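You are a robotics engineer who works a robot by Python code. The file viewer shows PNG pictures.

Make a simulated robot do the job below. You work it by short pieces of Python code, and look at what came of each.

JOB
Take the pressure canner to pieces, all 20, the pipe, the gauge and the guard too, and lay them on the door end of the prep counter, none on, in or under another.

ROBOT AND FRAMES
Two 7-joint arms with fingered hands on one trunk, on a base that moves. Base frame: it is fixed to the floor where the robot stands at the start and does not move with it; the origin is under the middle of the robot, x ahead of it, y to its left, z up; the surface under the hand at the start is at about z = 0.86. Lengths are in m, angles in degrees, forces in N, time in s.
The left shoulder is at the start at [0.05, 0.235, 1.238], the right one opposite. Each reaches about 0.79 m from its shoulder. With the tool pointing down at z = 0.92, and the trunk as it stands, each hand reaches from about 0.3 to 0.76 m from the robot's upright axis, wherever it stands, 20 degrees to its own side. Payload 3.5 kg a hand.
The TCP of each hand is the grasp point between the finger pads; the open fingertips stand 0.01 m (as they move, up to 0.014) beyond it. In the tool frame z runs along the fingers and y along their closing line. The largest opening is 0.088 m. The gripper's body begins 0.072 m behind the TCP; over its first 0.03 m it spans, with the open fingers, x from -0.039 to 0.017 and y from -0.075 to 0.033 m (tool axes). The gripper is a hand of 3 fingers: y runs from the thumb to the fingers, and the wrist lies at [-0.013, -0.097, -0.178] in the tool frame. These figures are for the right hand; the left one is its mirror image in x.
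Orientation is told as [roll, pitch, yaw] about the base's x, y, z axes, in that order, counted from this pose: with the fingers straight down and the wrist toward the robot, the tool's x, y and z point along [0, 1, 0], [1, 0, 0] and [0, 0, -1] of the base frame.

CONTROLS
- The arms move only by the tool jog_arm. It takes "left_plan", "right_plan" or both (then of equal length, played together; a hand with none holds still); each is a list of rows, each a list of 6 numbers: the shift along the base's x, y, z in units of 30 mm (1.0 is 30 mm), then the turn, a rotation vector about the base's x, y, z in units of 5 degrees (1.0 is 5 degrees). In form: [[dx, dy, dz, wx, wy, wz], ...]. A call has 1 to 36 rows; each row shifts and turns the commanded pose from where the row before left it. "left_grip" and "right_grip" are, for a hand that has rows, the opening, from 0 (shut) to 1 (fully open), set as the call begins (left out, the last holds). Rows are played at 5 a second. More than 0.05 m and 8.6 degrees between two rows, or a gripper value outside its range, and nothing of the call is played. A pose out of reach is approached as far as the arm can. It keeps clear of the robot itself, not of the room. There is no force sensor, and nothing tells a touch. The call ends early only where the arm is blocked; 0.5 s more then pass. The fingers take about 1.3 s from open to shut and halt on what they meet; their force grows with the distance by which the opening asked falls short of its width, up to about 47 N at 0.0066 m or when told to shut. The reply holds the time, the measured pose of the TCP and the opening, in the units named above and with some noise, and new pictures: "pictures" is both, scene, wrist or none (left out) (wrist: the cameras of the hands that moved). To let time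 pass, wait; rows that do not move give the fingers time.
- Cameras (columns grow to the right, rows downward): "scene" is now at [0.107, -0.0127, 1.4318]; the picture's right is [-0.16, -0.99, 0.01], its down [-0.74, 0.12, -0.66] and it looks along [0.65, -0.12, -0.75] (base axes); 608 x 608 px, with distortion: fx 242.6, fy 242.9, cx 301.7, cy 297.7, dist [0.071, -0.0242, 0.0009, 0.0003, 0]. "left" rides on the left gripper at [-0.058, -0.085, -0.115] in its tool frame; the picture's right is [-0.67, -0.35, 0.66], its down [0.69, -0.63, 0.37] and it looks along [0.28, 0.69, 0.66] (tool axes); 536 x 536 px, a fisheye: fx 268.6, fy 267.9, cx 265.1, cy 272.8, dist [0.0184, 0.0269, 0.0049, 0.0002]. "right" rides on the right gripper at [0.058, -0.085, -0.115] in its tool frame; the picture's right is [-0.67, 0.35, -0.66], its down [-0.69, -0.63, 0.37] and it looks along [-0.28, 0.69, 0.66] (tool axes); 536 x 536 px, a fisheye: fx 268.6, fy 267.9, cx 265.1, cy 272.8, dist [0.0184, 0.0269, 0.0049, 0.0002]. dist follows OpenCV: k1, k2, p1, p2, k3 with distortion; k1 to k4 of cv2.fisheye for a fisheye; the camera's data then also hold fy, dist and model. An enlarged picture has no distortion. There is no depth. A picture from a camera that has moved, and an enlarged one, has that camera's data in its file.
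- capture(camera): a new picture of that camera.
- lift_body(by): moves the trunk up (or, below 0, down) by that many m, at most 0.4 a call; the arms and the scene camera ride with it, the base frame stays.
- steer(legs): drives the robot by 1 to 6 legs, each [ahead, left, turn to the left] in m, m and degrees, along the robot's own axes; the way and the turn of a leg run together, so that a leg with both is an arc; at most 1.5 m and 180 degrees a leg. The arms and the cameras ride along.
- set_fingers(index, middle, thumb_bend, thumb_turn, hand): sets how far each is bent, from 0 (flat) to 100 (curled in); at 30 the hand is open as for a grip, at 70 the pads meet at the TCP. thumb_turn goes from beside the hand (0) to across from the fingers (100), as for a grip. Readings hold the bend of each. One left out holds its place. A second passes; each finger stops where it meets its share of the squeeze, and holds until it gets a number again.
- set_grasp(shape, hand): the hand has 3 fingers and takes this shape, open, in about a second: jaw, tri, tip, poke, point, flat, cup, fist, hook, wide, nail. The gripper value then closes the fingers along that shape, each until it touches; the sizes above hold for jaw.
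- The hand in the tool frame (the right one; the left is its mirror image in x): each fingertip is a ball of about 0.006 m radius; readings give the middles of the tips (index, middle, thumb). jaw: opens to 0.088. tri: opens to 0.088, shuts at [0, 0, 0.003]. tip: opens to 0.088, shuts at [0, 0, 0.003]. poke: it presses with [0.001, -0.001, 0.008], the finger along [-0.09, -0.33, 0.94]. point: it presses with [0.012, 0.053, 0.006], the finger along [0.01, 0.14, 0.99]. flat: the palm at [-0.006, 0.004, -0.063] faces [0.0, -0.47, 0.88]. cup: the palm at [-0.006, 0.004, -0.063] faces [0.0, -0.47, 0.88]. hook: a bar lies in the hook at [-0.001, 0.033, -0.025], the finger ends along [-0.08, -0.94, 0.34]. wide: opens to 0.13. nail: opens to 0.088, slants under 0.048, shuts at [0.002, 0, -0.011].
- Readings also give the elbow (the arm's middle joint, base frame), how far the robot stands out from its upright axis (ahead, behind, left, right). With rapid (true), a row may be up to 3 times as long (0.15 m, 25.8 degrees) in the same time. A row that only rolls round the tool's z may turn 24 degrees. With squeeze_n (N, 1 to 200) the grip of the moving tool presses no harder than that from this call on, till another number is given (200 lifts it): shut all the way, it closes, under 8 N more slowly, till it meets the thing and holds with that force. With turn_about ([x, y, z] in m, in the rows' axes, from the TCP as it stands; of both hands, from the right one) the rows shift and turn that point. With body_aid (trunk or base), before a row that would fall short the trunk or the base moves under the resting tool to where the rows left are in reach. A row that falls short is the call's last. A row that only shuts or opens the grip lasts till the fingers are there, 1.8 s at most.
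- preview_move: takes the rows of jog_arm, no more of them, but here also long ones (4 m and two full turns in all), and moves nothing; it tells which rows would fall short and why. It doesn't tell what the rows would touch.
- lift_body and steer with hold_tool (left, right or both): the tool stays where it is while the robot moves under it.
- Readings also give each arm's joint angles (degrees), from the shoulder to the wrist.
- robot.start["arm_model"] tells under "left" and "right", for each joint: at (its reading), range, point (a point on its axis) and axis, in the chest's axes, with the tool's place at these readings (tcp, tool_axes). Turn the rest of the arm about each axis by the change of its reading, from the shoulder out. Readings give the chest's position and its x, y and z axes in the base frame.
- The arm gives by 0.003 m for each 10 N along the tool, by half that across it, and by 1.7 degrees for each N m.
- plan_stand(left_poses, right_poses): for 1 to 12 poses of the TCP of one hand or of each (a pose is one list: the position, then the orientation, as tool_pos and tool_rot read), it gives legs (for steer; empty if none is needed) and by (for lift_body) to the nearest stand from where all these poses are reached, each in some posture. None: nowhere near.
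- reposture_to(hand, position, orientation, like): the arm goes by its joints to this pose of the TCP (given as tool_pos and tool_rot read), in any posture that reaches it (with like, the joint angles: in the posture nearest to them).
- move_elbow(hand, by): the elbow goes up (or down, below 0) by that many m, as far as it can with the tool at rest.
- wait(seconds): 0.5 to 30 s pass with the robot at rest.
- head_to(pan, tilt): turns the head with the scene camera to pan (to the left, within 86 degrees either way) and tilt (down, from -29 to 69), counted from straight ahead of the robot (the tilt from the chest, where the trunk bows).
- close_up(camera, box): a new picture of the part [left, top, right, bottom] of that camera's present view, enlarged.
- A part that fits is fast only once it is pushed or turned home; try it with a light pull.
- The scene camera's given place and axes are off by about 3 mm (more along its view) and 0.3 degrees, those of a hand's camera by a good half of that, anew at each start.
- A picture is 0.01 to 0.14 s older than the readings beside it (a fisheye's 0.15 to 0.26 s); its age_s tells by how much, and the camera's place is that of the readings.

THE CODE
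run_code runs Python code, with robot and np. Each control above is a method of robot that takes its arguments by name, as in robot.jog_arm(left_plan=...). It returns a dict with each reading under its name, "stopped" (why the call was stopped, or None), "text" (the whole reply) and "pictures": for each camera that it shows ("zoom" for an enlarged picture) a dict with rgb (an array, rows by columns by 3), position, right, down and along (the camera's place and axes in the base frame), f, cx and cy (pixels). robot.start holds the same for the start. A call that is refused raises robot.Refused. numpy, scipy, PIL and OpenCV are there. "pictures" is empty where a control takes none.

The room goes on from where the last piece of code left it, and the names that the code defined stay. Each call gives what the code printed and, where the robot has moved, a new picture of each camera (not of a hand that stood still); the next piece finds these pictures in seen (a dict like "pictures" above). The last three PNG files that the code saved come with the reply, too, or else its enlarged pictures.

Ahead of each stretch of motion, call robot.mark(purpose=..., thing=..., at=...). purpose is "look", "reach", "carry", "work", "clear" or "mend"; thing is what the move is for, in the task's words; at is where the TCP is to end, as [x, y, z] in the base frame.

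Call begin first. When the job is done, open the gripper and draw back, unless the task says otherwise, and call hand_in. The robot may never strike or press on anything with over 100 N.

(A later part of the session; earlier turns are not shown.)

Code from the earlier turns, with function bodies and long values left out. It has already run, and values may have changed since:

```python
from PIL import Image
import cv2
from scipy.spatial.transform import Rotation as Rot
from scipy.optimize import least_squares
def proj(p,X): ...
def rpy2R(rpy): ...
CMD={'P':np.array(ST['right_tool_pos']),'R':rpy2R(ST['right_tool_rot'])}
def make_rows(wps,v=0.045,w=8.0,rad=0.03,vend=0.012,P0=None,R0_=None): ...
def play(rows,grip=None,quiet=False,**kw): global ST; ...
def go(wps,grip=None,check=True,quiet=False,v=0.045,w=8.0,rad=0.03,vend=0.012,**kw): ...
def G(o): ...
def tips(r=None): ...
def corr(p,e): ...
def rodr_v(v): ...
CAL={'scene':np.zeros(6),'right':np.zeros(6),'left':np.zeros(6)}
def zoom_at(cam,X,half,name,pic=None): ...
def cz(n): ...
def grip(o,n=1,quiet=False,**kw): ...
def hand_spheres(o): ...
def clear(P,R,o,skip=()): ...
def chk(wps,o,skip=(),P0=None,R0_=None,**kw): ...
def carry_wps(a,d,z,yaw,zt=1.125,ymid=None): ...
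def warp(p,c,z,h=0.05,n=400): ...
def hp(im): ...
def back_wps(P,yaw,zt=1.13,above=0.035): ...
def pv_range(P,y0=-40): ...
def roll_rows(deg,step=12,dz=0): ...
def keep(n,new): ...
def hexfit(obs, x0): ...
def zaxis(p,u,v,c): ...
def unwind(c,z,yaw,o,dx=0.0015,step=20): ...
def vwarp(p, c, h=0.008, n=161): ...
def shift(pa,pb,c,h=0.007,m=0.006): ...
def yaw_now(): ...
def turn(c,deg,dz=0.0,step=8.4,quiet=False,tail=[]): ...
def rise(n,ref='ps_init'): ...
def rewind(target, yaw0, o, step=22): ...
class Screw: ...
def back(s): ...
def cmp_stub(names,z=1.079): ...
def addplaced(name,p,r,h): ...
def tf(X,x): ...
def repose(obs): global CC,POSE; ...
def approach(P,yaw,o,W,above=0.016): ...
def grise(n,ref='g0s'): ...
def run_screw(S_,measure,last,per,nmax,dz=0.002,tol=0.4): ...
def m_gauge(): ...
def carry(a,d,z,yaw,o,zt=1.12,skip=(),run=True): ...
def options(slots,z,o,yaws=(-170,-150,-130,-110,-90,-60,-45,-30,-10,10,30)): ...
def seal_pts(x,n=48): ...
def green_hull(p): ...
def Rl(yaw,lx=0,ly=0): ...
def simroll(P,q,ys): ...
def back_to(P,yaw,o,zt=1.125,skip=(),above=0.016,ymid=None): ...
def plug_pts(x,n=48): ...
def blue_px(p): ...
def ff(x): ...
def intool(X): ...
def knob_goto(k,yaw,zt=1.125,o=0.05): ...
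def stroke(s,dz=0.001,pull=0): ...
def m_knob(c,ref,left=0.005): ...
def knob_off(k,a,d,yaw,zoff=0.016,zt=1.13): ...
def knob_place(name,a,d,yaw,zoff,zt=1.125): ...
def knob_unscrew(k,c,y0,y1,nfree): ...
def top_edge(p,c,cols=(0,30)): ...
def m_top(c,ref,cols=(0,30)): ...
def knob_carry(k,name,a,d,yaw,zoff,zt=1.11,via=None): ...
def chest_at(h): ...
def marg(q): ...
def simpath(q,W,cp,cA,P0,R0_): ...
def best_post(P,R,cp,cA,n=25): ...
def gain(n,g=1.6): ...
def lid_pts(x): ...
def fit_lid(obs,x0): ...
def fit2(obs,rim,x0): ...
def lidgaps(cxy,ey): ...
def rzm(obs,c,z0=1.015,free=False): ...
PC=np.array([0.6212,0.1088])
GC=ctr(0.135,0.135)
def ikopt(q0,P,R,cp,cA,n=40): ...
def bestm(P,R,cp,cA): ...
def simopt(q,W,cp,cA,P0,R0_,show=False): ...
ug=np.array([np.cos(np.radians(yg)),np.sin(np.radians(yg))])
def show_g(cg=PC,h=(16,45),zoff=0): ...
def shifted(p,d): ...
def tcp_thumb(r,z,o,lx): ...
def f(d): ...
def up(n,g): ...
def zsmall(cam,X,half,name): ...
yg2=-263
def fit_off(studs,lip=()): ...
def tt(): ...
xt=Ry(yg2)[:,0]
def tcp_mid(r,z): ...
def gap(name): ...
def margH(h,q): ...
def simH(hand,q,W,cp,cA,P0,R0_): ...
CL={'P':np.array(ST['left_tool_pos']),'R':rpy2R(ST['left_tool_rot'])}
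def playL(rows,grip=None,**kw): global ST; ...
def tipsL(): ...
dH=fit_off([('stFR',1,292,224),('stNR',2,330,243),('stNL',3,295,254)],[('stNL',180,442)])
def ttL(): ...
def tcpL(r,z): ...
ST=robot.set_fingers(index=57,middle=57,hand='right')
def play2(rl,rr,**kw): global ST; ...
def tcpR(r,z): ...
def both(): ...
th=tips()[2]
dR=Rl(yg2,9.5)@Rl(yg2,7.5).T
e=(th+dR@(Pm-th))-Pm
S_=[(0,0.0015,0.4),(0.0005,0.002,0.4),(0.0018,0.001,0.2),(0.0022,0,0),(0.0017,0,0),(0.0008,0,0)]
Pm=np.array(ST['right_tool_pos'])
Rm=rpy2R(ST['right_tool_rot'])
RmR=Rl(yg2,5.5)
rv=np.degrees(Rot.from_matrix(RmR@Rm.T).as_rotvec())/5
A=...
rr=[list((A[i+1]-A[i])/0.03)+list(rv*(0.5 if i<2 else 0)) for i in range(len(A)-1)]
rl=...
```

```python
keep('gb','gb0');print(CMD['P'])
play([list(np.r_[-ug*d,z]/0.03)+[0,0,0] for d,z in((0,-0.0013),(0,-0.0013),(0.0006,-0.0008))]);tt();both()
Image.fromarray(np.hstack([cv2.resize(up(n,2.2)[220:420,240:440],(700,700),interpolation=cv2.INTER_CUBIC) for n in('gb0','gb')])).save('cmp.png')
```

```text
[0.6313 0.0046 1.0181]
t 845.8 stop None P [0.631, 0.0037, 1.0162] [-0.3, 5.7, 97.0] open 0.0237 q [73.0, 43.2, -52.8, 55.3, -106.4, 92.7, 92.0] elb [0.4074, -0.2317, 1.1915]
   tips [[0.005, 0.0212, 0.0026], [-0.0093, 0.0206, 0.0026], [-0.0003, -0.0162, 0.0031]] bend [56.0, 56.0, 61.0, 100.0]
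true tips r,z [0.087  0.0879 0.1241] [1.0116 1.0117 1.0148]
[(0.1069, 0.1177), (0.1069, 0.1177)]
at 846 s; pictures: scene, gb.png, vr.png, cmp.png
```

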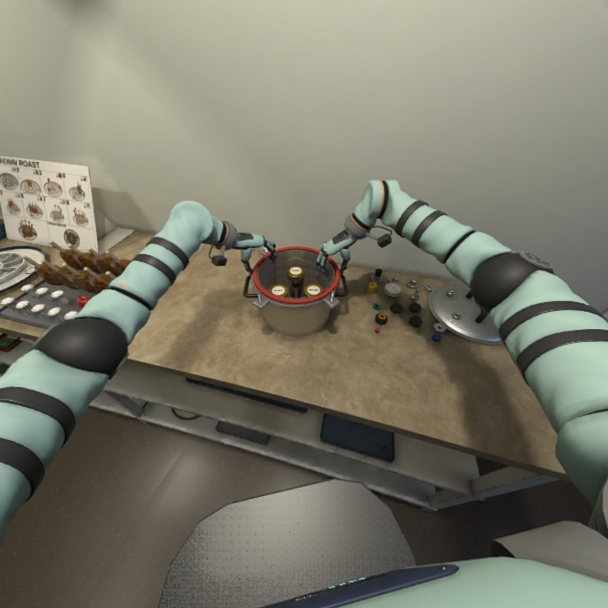

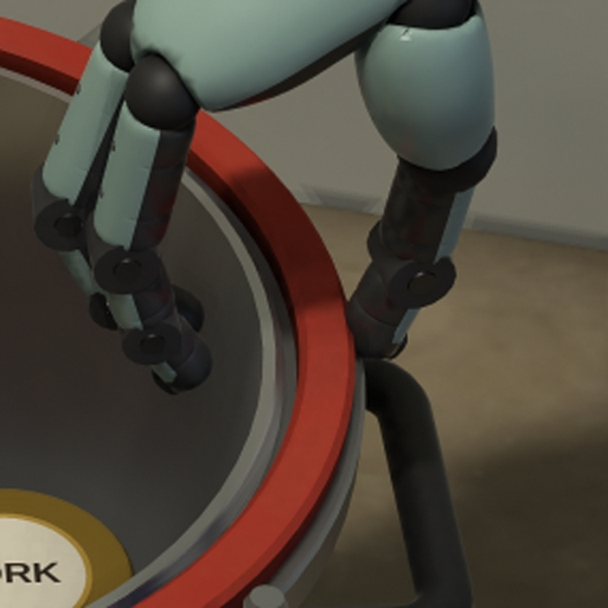

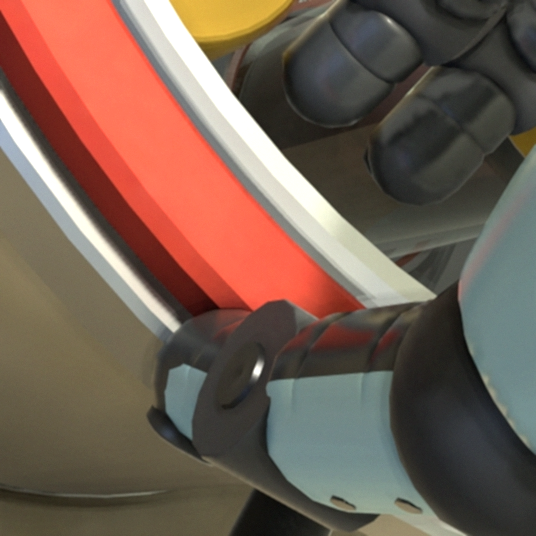

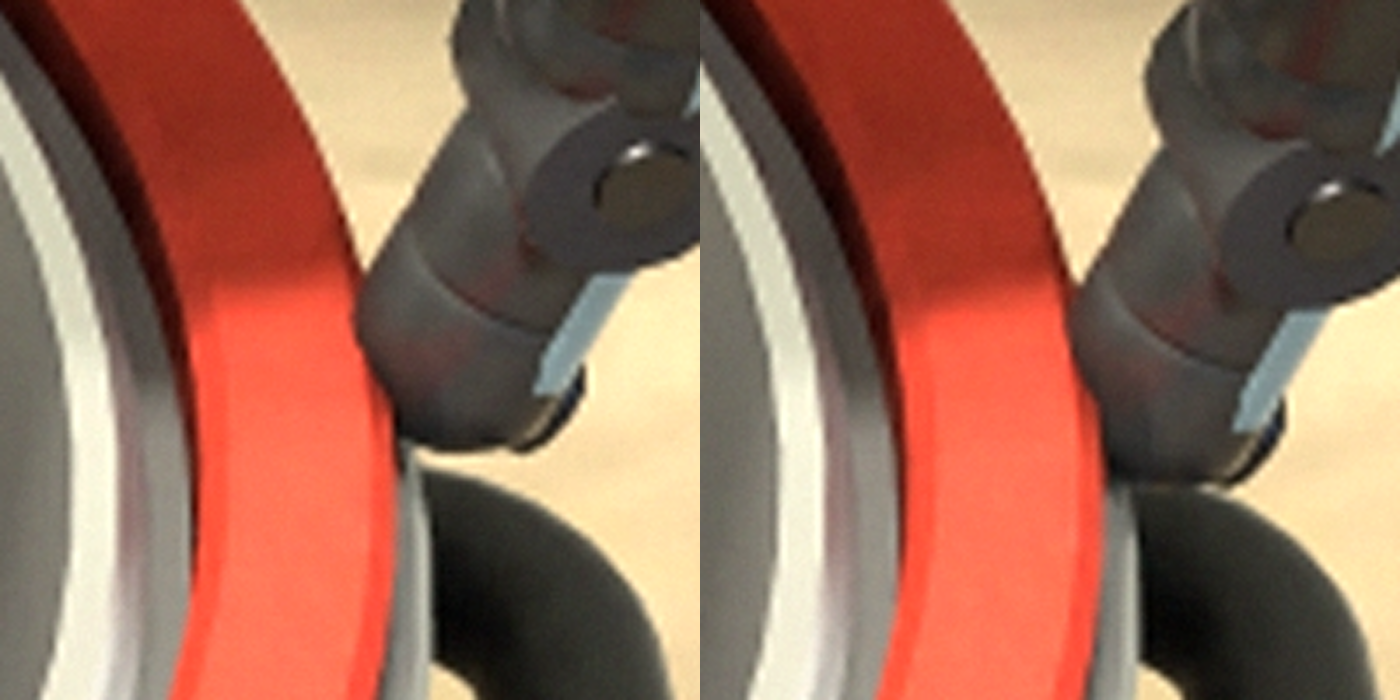

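```python
keep('gb','gb0')
robot.mark(purpose='work',thing='gasket',at=list(CMD['P']+[0,0,0.012]))
play([list(np.r_[-ug*d,z]/0.03)+[0,0,0] for d,z in((0.0004,0.001),(0.0003,0.002),(0.0001,0.003),(0.0001,0.003),(0.0001,0.002),(0,0.0012))]);tt();both()
Image.fromarray(np.hstack([up('ga',1.8),up('gb',2.0)])).save('cmp.png')
```

```text
t 847.5 stop None P [0.6309, 0.0063, 1.0269] [-0.3, 5.7, 97.0] open 0.0243 q [74.2, 43.6, -52.9, 55.4, -106.2, 93.7, 92.2] elb [0.4081, -0.2313, 1.1978]
   tips [[0.005, 0.0212, 0.0026], [-0.0093, 0.0206, 0.0026], [-0.0003, -0.0181, 0.0026]] bend [56.0, 56.0, 61.0, 100.0]
true tips r,z [0.0844 0.0854 0.1234] [1.0223 1.0224 1.0262]
[(0.1044, 0.1154), (0.1033, 0.1143)]
at 847 s; pictures: scene, right, gb.png, vr.png, cmp.png
```

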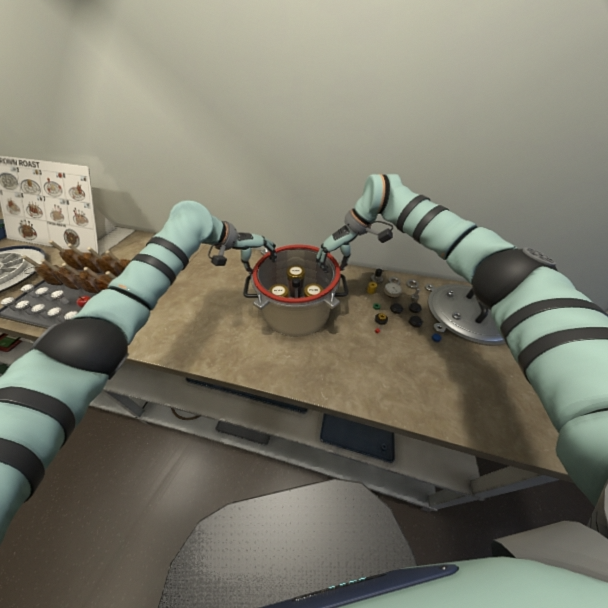

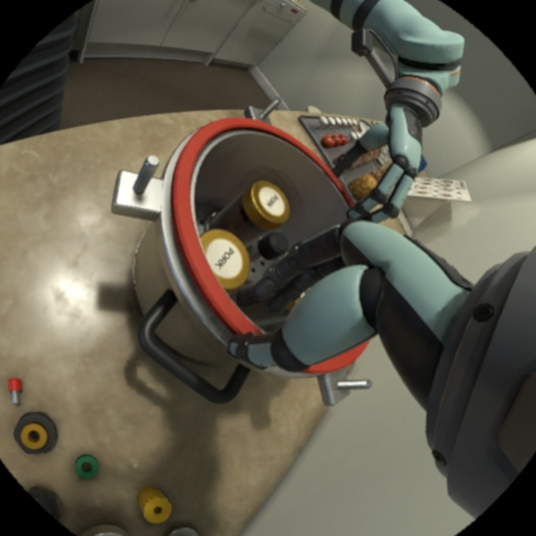

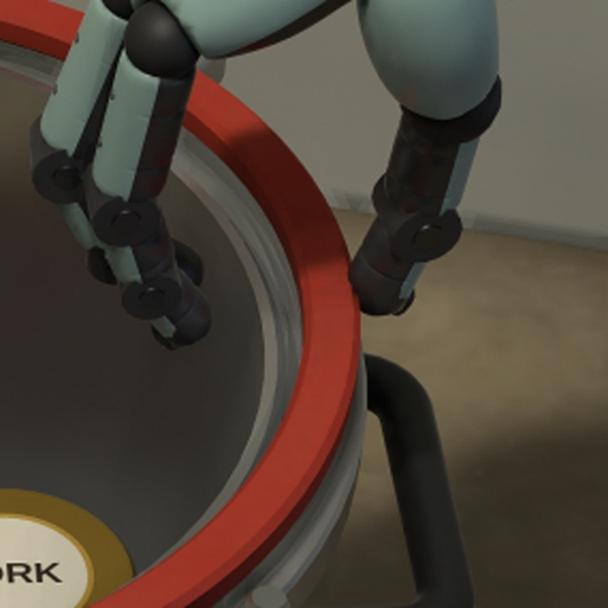

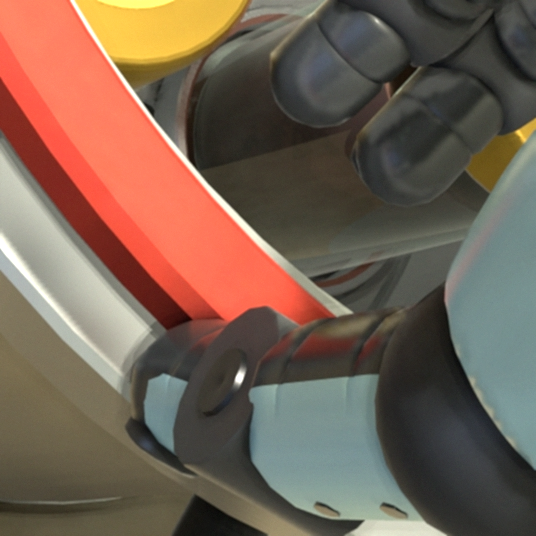

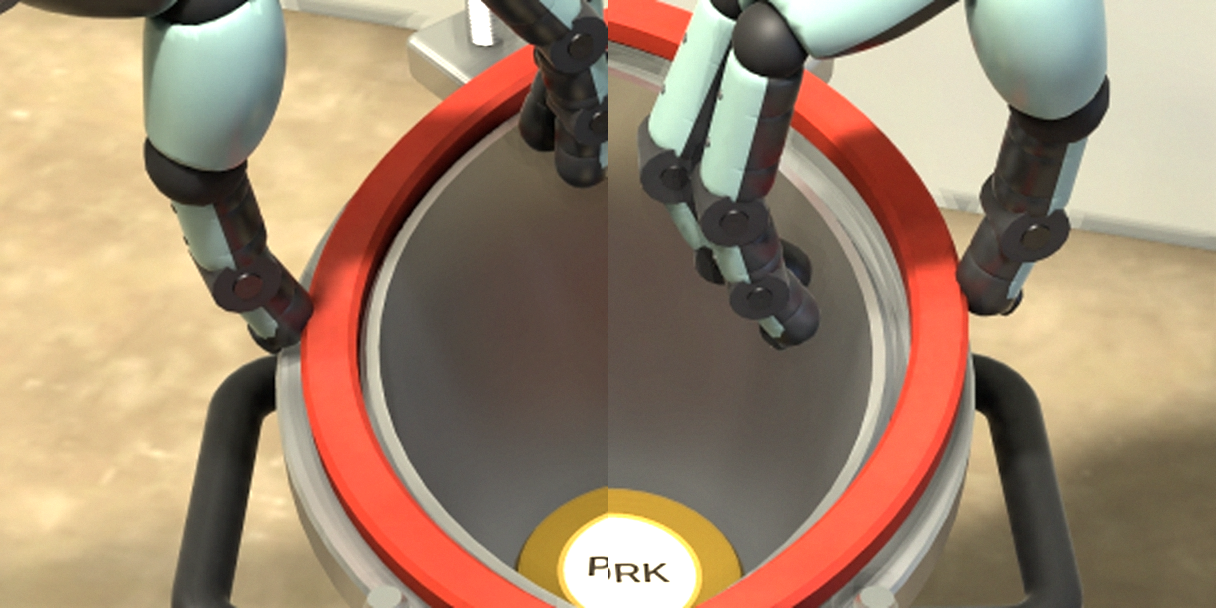

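```python
grip(0.002,squeeze_n=12);tt();both()
Image.fromarray(np.hstack([up('ga',1.8),up('gb',2.0)])).save('cmp.png')
```

```text
t 849.3 stop None P [0.6313, 0.0035, 1.0268] [-0.3, 5.8, 96.9] open 0.0101 q [74.1, 43.7, -52.9, 55.4, -106.3, 93.8, 92.1] elb [0.4081, -0.2313, 1.1978]
   tips [[0.0037, 0.0033, 0.001], [-0.0087, 0.0053, 0.0013], [-0.0003, -0.0155, 0.0021]] bend [72.0, 71.0, 62.0, 100.0]
true tips r,z [0.1048 0.1032 0.1236] [1.0255 1.0251 1.0264]
[(0.104, 0.115), (0.1029, 0.1138)]
at 849 s; pictures: scene, right, gb.png, vr.png, cmp.png
```

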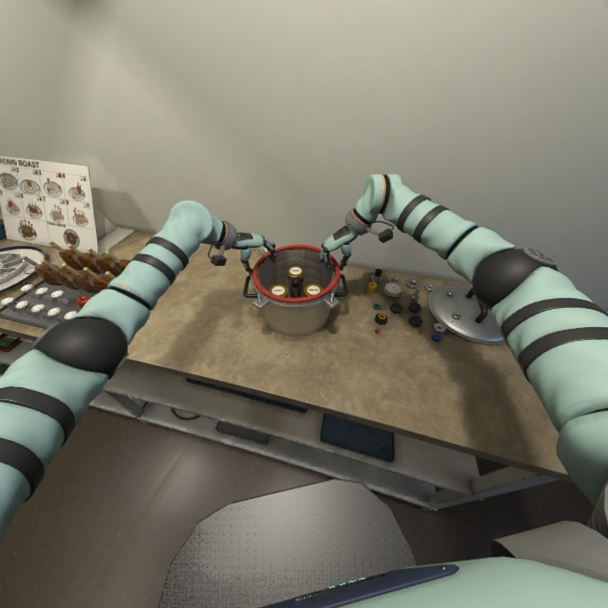

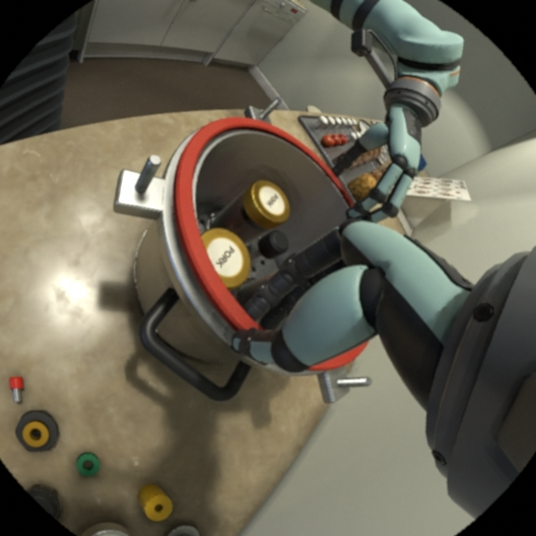

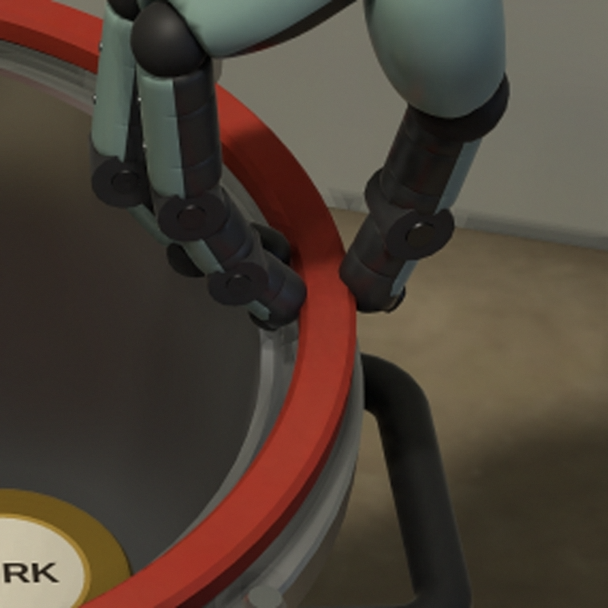

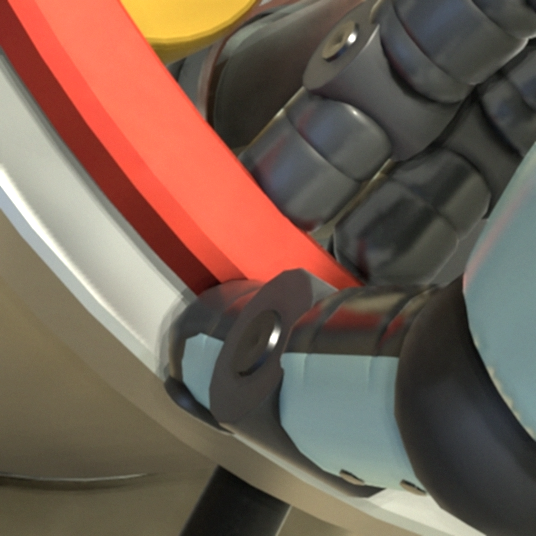

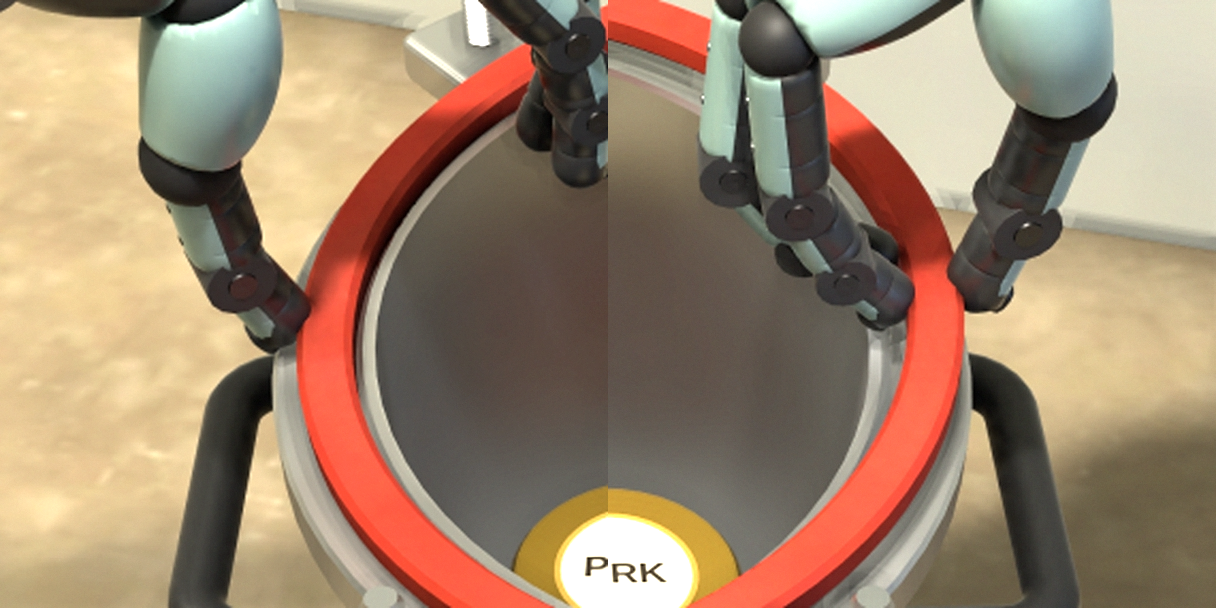

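```python
robot.mark(purpose='carry',thing='gasket',at=list(np.r_[GC+0.1112*ug,0.872]))
PL0=CL['P'].copy()
rl,_,_=make_rows([(PL0+np.r_[-ug*0.016,0.004],None),(PL0+np.r_[-ug*0.04,0.045],None),(PL0+np.array([-0.06,0.11,0.10]),None)],P0=CL['P'],R0_=CL['R'],rad=0.012,v=0.035)
rr=[list(np.r_[-ug*d,z]/0.03)+[0,0,0] for d,z in((0,0),(0.0005,0.0005),(0.0015,0.001),(0.002,0),(0.0015,0),(0.0005,0))]
rr+=[[0]*6]*(len(rl)-len(rr));print(len(rl),len(rr),np.round(np.array(rl)[:3,:3]*30,1))
play2(rl,rr);tt();both()
zoom_at('scene',np.r_[PC,1.02],58,'vs');gain('vs',1.6);gain('gb',2.0)
```

```text
7 7 [[-1.9 15.5  6.9]
 [-2.  16.  24.1]
 [-8.9 18.3 22. ]]
None []
t 851.8 stop None P [0.6316, 0.0117, 1.0287] [-0.3, 5.7, 97.0] open 0.0074 q [74.6, 43.0, -53.0, 55.3, -106.4, 93.6, 92.9] elb [0.4087, -0.2259, 1.1984]
   tips [[0.0054, 0.0045, 0.0014], [-0.0093, 0.0053, 0.002], [0.0005, -0.0132, 0.0022]] bend [71.0, 71.0, 64.0, 100.0]
true tips r,z [0.0956 0.0954 0.1132] [1.0269 1.0263 1.0279]
[(0.0965, 0.1075), (0.0961, 0.1072)]
at 852 s; pictures: scene, right, left, cmp.png, vs.png, gb.png
```

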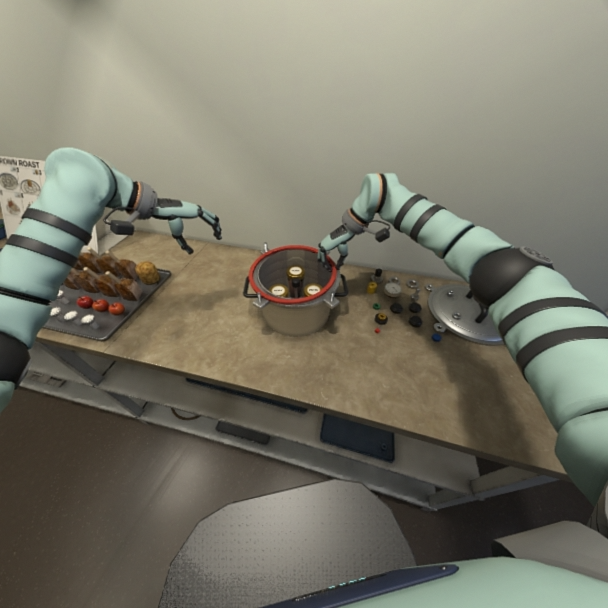

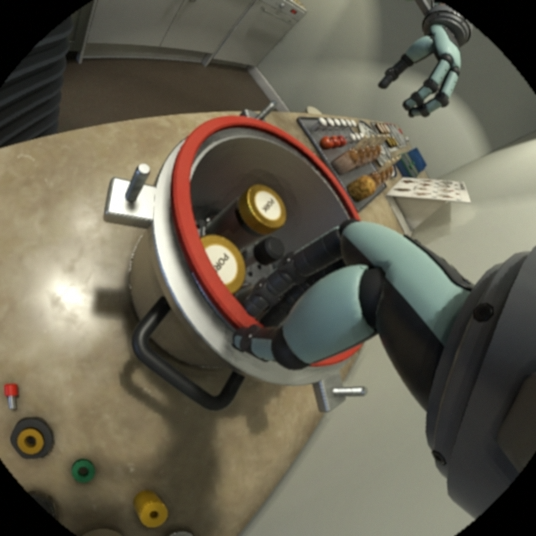

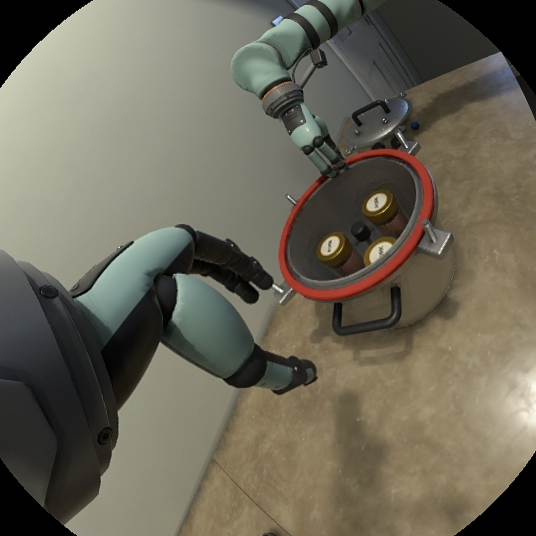

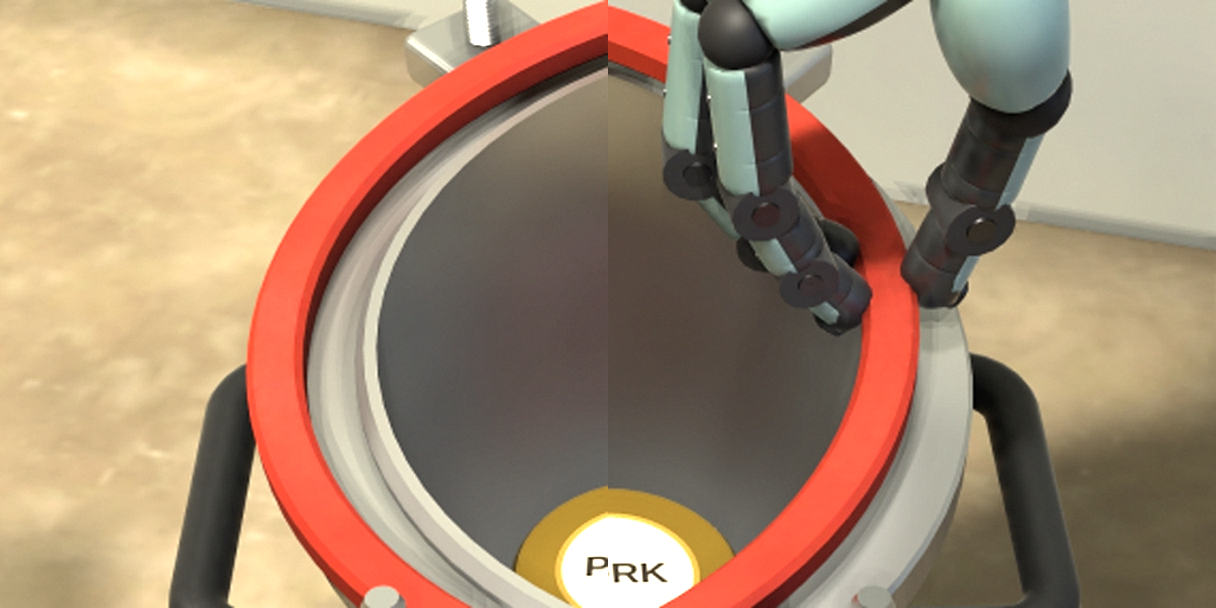

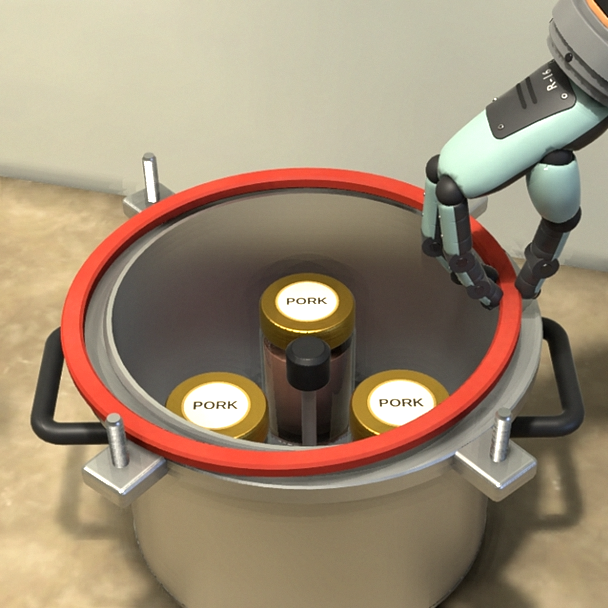

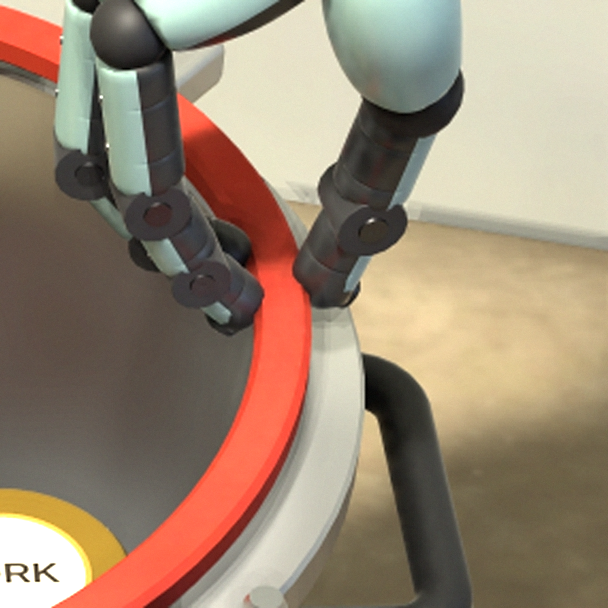

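```python
from scipy import ndimage as ndi
def redsd(p):
    im=cv2.GaussianBlur(p['rgb'],(0,0),0.6).astype(float);m=(im[...,0]>1.9*im[...,1]+4)&(im[...,0]>1.9*im[...,2]+4)
    return ndi.distance_transform_edt(~m)-ndi.distance_transform_edt(m)+np.where(m,0.5,-0.5)
AZ=np.radians(np.arange(0,360,4))
def ring_pts(x,r,dz,az=AZ): return x[:3]+(np.c_[r*np.cos(az),r*np.sin(az),np.full(len(az),dz)])@rodr_v([x[3],x[4],0]).T
def ring_sil(p,x):
    C=np.stack([proj(p,ring_pts(x,r,dz)) for r,dz in((0.1055,0),(0.1165,0),(0.1055,-0.005),(0.1165,-0.005),(0.1076,0.001),(0.1144,0.001))])
    m=C.mean(0);t=np.roll(m,-1,0)-np.roll(m,1,0);n=np.c_[t[:,1],-t[:,0]];s=(C*n).sum(2);i=np.arange(len(AZ))
    return np.vstack([C[s.argmax(0),i],C[s.argmin(0),i]])
def ring_fit(pics,x0,show=None):
    SD=[redsd(p) for p in pics]
    def f(x):
        r=[]
        for p,sd in zip(pics,SD):
            uv=ring_sil(p,x);ok=(uv>2).all(1)&(uv<sd.shape[0]-3).all(1)
            r.append(np.where(ok,ndi.map_coordinates(sd,[uv[:,1],uv[:,0]],order=1,mode='nearest'),3))
        return np.concatenate(r)
    x=np.array(x0,float)
    for sc in(8,3,1): x=least_squares(f,x,loss='cauchy',f_scale=sc,x_scale=[1e-3]*3+[1e-2]*2,diff_step=None).x
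    print('ring shoulder centre',x[:3].round(4),'tilt',np.degrees(x[3:]).round(1),'inliers',(np.abs(f(x))<1.2).mean().round(2))
    t=tips()+dH;loc=(t-x[:3])@rodr_v([x[3],x[4],0]);print('   tips in ring: r',np.linalg.norm(loc[:,:2],axis=1).round(4),'above shoulder mm',(loc[:,2]*1000).round(1))
    if show:
        ims=[]
        for p in pics:
            im=np.clip(p['rgb']*1.5,0,255).astype(np.uint8).copy()
            for u in ring_sil(p,x):
                if np.abs(u).max()<3000: cv2.circle(im,(int(round(u[0])),int(round(u[1]))),1,(0,255,0),-1)
            ims.append(cv2.resize(im,(608,608)))
        Image.fromarray(np.hstack(ims)).save(show+'.png')
    return x
def cap(cam,d=None):
    p=corr(robot.capture(camera=cam)['pictures'][cam],CAL[cam]);return p if d is None else shifted(p,d)
xg=ring_fit([cz('vs'),cap('right',dH),zoom_at('left',np.r_[PC,1.02],100,'vl')],np.r_[PC-0.009*ug,1.023,np.radians(-3),0],'cmp')
zoom_at('right',np.array(ST['right_tool_pos']),30,'vr');gain('vr',1.8)
```

```text
ring shoulder centre [0.6155 0.117  1.0237] tilt [-2.7 -0.6] inliers 0.74
   tips in ring: r [0.1044 0.1047 0.1222] above shoulder mm [-1.8 -2.4 -1.6]
at 852 s; pictures: vl.png, cmp.png, vr.png
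```

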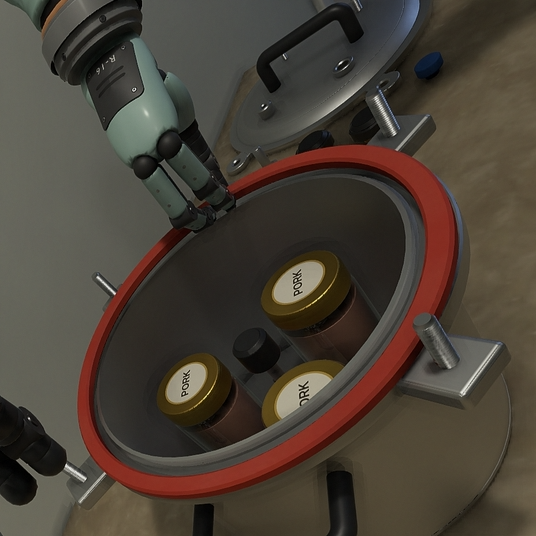

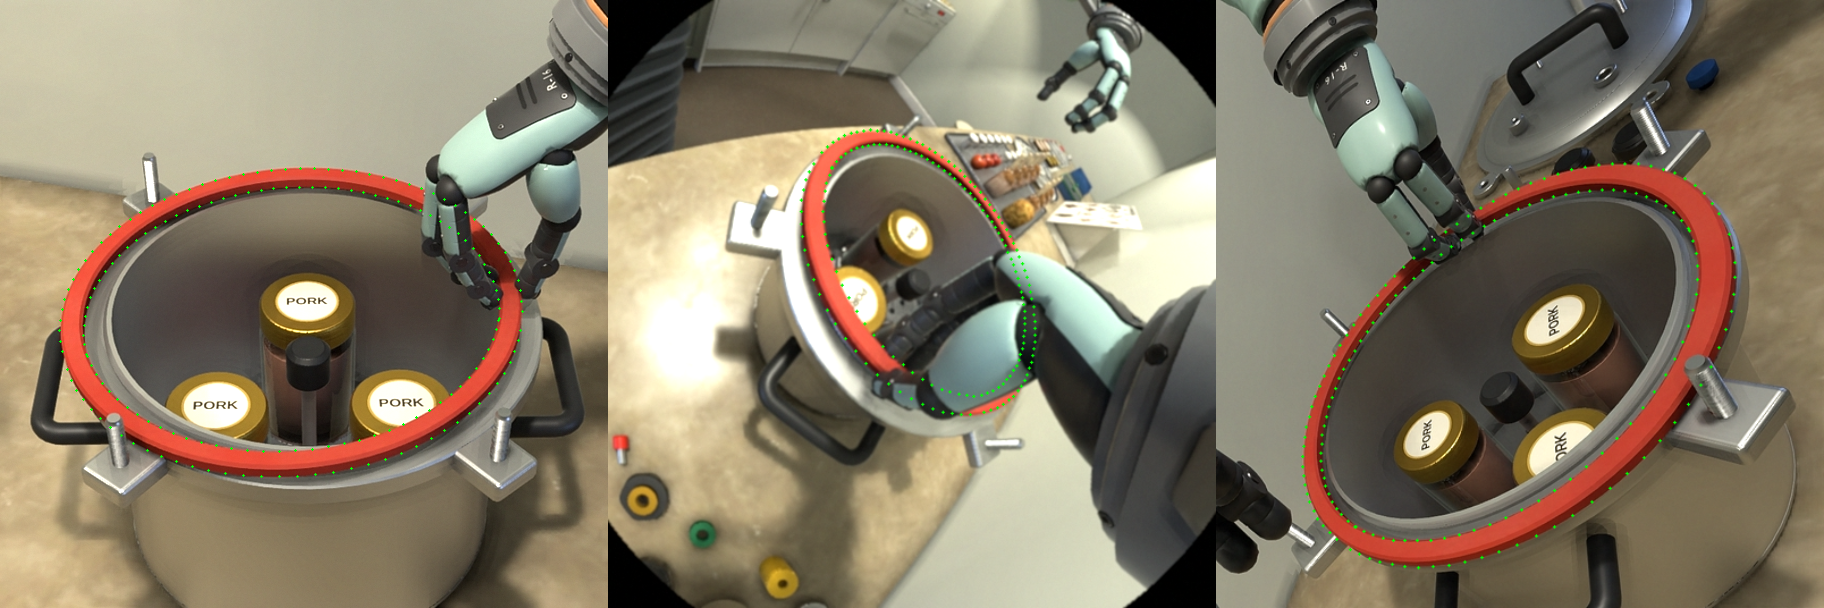

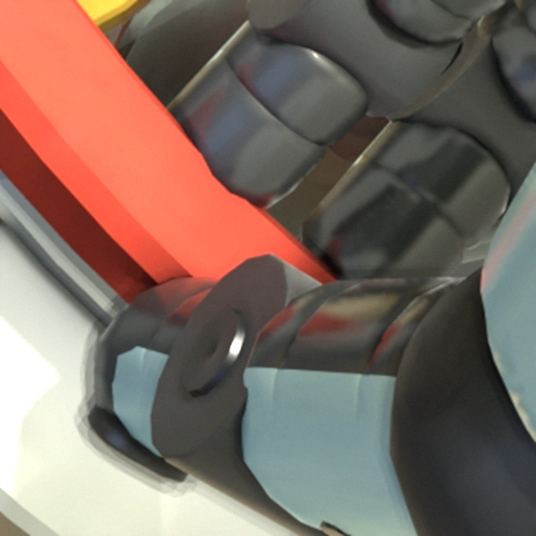

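```python
c=CMD['P'].copy()
rows,_,_=make_rows([(c+[0,0,0.032],Rl(yg2,1.5))],v=0.008,w=1.5,vend=0.004)
play([[0]*6]*2+rows,squeeze_n=24)
ps=zoom_at('scene',np.r_[PC,1.04],58,'vs')
xg=ring_fit([ps,cap('right',dH),zoom_at('left',np.r_[PC,1.04],100,'vl')],np.r_[xg[:2],1.06,0,0],'cmp')
zoom_at('right',np.array(ST['right_tool_pos']),30,'vr');gain('vr',1.8);zoom_at('scene',np.array(ST['right_tool_pos']),12,'gb');gain('gb',2)
```

```text
t 853.7 stop None P [0.6294, 0.0113, 1.0621] [-0.1, 1.4, 96.9] open 0.0024 q [75.5, 45.0, -50.6, 56.3, -103.6, 95.2, 92.3] elb [0.4105, -0.2364, 1.2088]
   tips [[0.0048, 0.0063, 0.0029], [-0.0088, 0.0072, 0.0032], [0.0004, -0.0074, 0.002]] bend [70.0, 69.0, 69.0, 100.0]
ring shoulder centre [-0.0997  0.1065  0.0936] tilt [ 30.6 190.4] inliers 0.0
   tips in ring: r [0.5005 0.5133 0.5075] above shoulder mm [-1103.7 -1106.2 -1106.7]
at 854 s; pictures: scene, right, cmp.png, vr.png, gb.png
```

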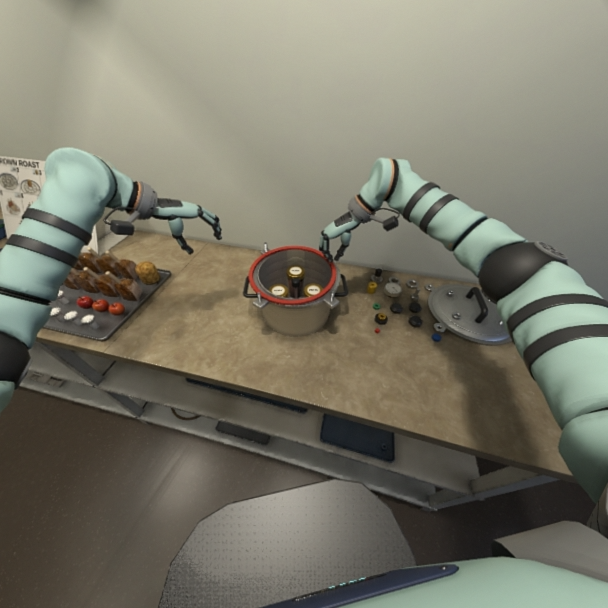

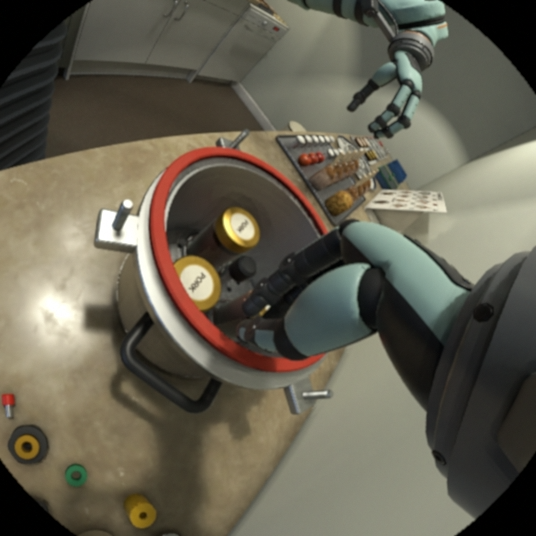

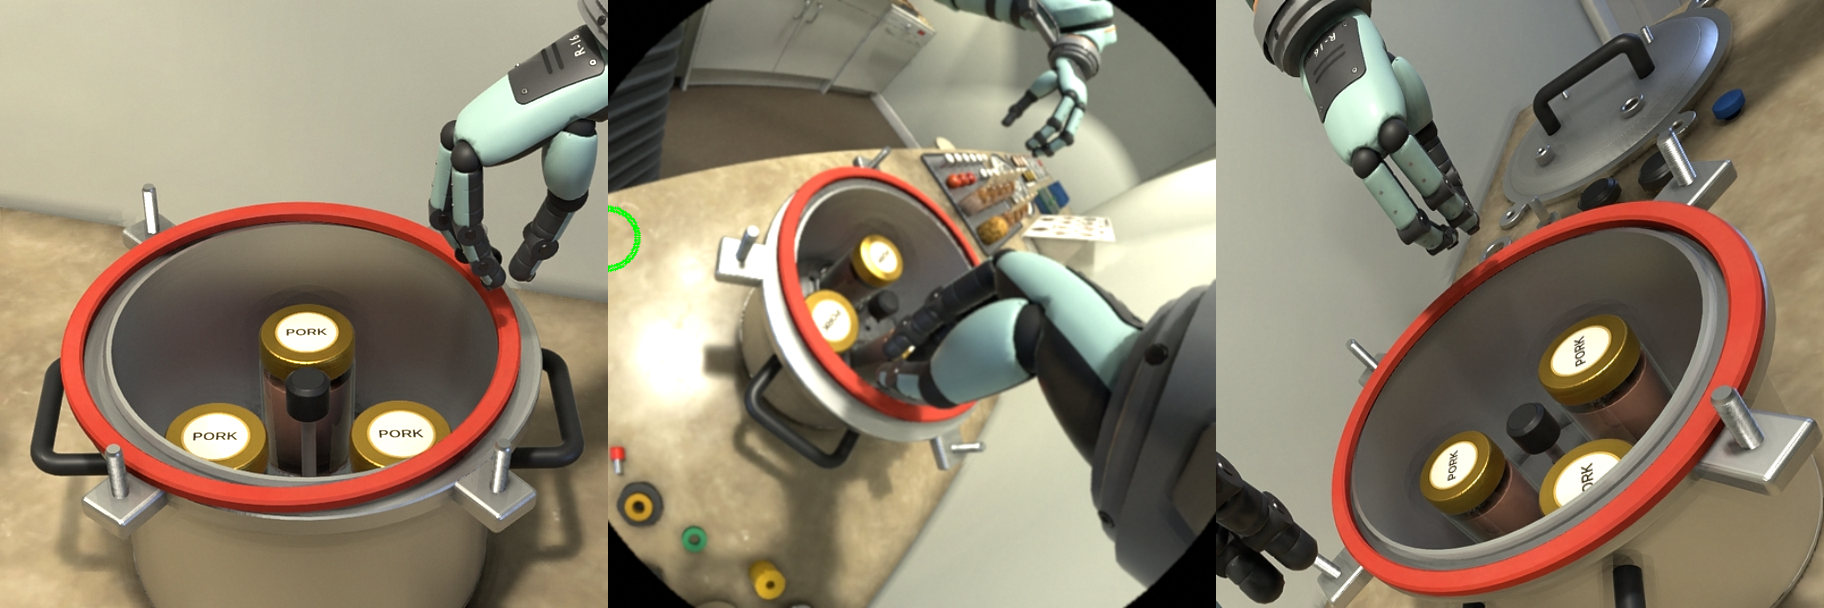

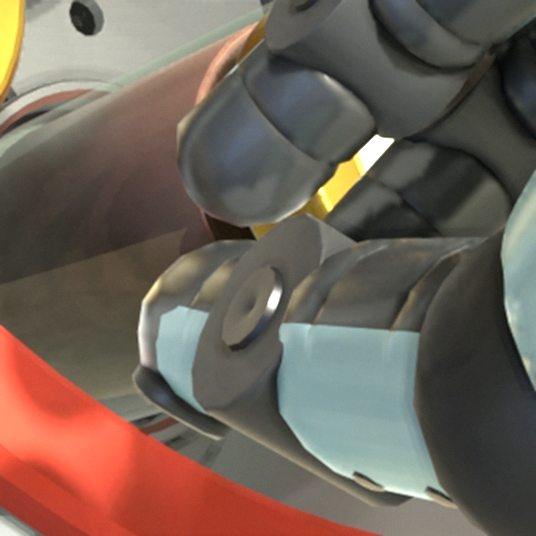

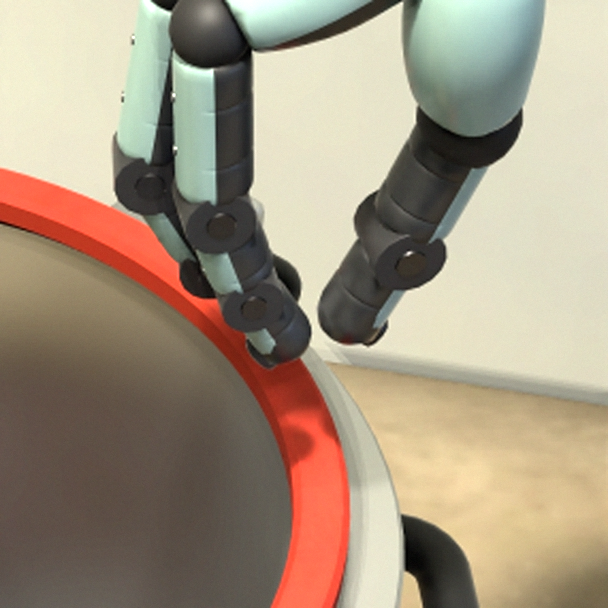

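```python
xr=ring_fit([ps,cap('right',dH),cz('vl')],np.r_[0.6155,0.117,1.02,np.radians(-1.5),0],'cmp')
for nm,x in(('now',xr),('pinched',np.r_[0.6155,0.117,1.0237,np.radians(-2.7),np.radians(-0.6)])):
    print(nm,'left/right/near/far shoulder z',ring_pts(x,0.111,0,np.radians([97,-83,187,7]))[:,2].round(4),'offset',((x[:2]-PC)*1000).round(1))
```

```text
ring shoulder centre [0.6155 0.1167 1.021 ] tilt [-1.4 -0.7] inliers 0.7
   tips in ring: r [0.1032 0.1031 0.117 ] above shoulder mm [35.4 35.  36.3]
now left/right/near/far shoulder z [1.0182 1.0239 1.0199 1.0221] offset [-5.7  7.9]
pinched left/right/near/far shoulder z [1.0184 1.029  1.0232 1.0242] offset [-5.7  8.2]
at 854 s; pictures: cmp.png
```

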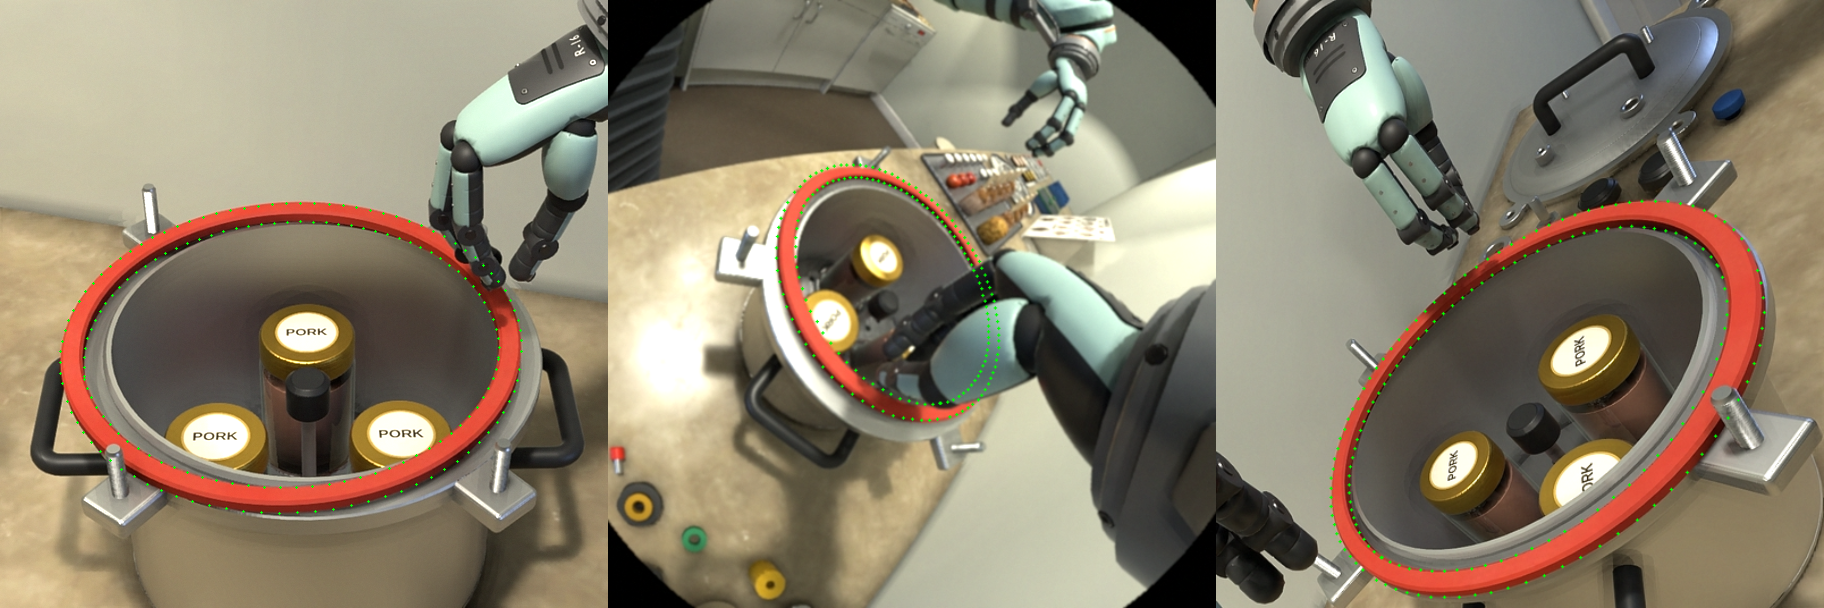

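```python
RC=xr[:2].copy();Sg=RC+0.111*ug;Rn=Rl(yg2,5.5)
tgt=np.r_[Sg,0]-dH+xt*0.001;tgt[2]=1.0160
Pm=np.array(ST['right_tool_pos']);print(CMD['P'],Pm,tgt)
tgt[:2]+=(CMD['P']-Pm)[:2]*0.5
robot.mark(purpose='mend',thing='gasket',at=list(tgt))
go([(tgt+[0,0,0.02],Rn),(tgt,Rn)],grip=G(0.025),squeeze_n=12,v=0.012,w=2,rad=0.008,vend=0.004);tt()
zoom_at('scene',np.r_[Sg,1.02],12,'ga')
grip(0,squeeze_n=12);tt()
zoom_at('scene',np.r_[Sg,1.02],12,'gb')
zoom_at('right',np.array(ST['right_tool_pos']),30,'vr');gain('vr',1.8)
Image.fromarray(np.hstack([up('ga',2),up('gb',2.0)])).save('cmp.png')
```

```text
[0.6303 0.0121 1.0604] [0.6294 0.0113 1.0621] [0.625  0.0082 1.016 ]
t 855.1 stop None P [0.6257, 0.0066, 1.0171] [-0.2, 5.3, 97.0] open 0.0245 q [72.5, 43.9, -52.8, 57.8, -105.8, 91.8, 93.9] elb [0.4055, -0.235, 1.1891]
   tips [[0.0052, 0.0176, 0.0034], [-0.009, 0.0181, 0.0025], [-0.0004, -0.019, 0.0019]] bend [59.0, 59.0, 59.0, 100.0]
true tips r,z [0.0876 0.0865 0.1234] [1.0121 1.013  1.017 ]
t 856.8 stop None P [0.6246, 0.009, 1.0183] [-0.2, 5.4, 97.0] open 0.0059 q [72.6, 43.9, -52.8, 57.8, -105.8, 91.8, 94.0] elb [0.4076, -0.2344, 1.1933]
   tips [[0.0046, 0.0048, 0.0031], [-0.0091, 0.0042, 0.0015], [0.0004, -0.0093, 0.001]] bend [71.0, 71.0, 65.0, 100.0]
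true tips r,z [0.0978 0.0977 0.1112] [1.0148 1.0165 1.0183]
at 857 s; pictures: scene, right, gb.png, vr.png, cmp.png
```

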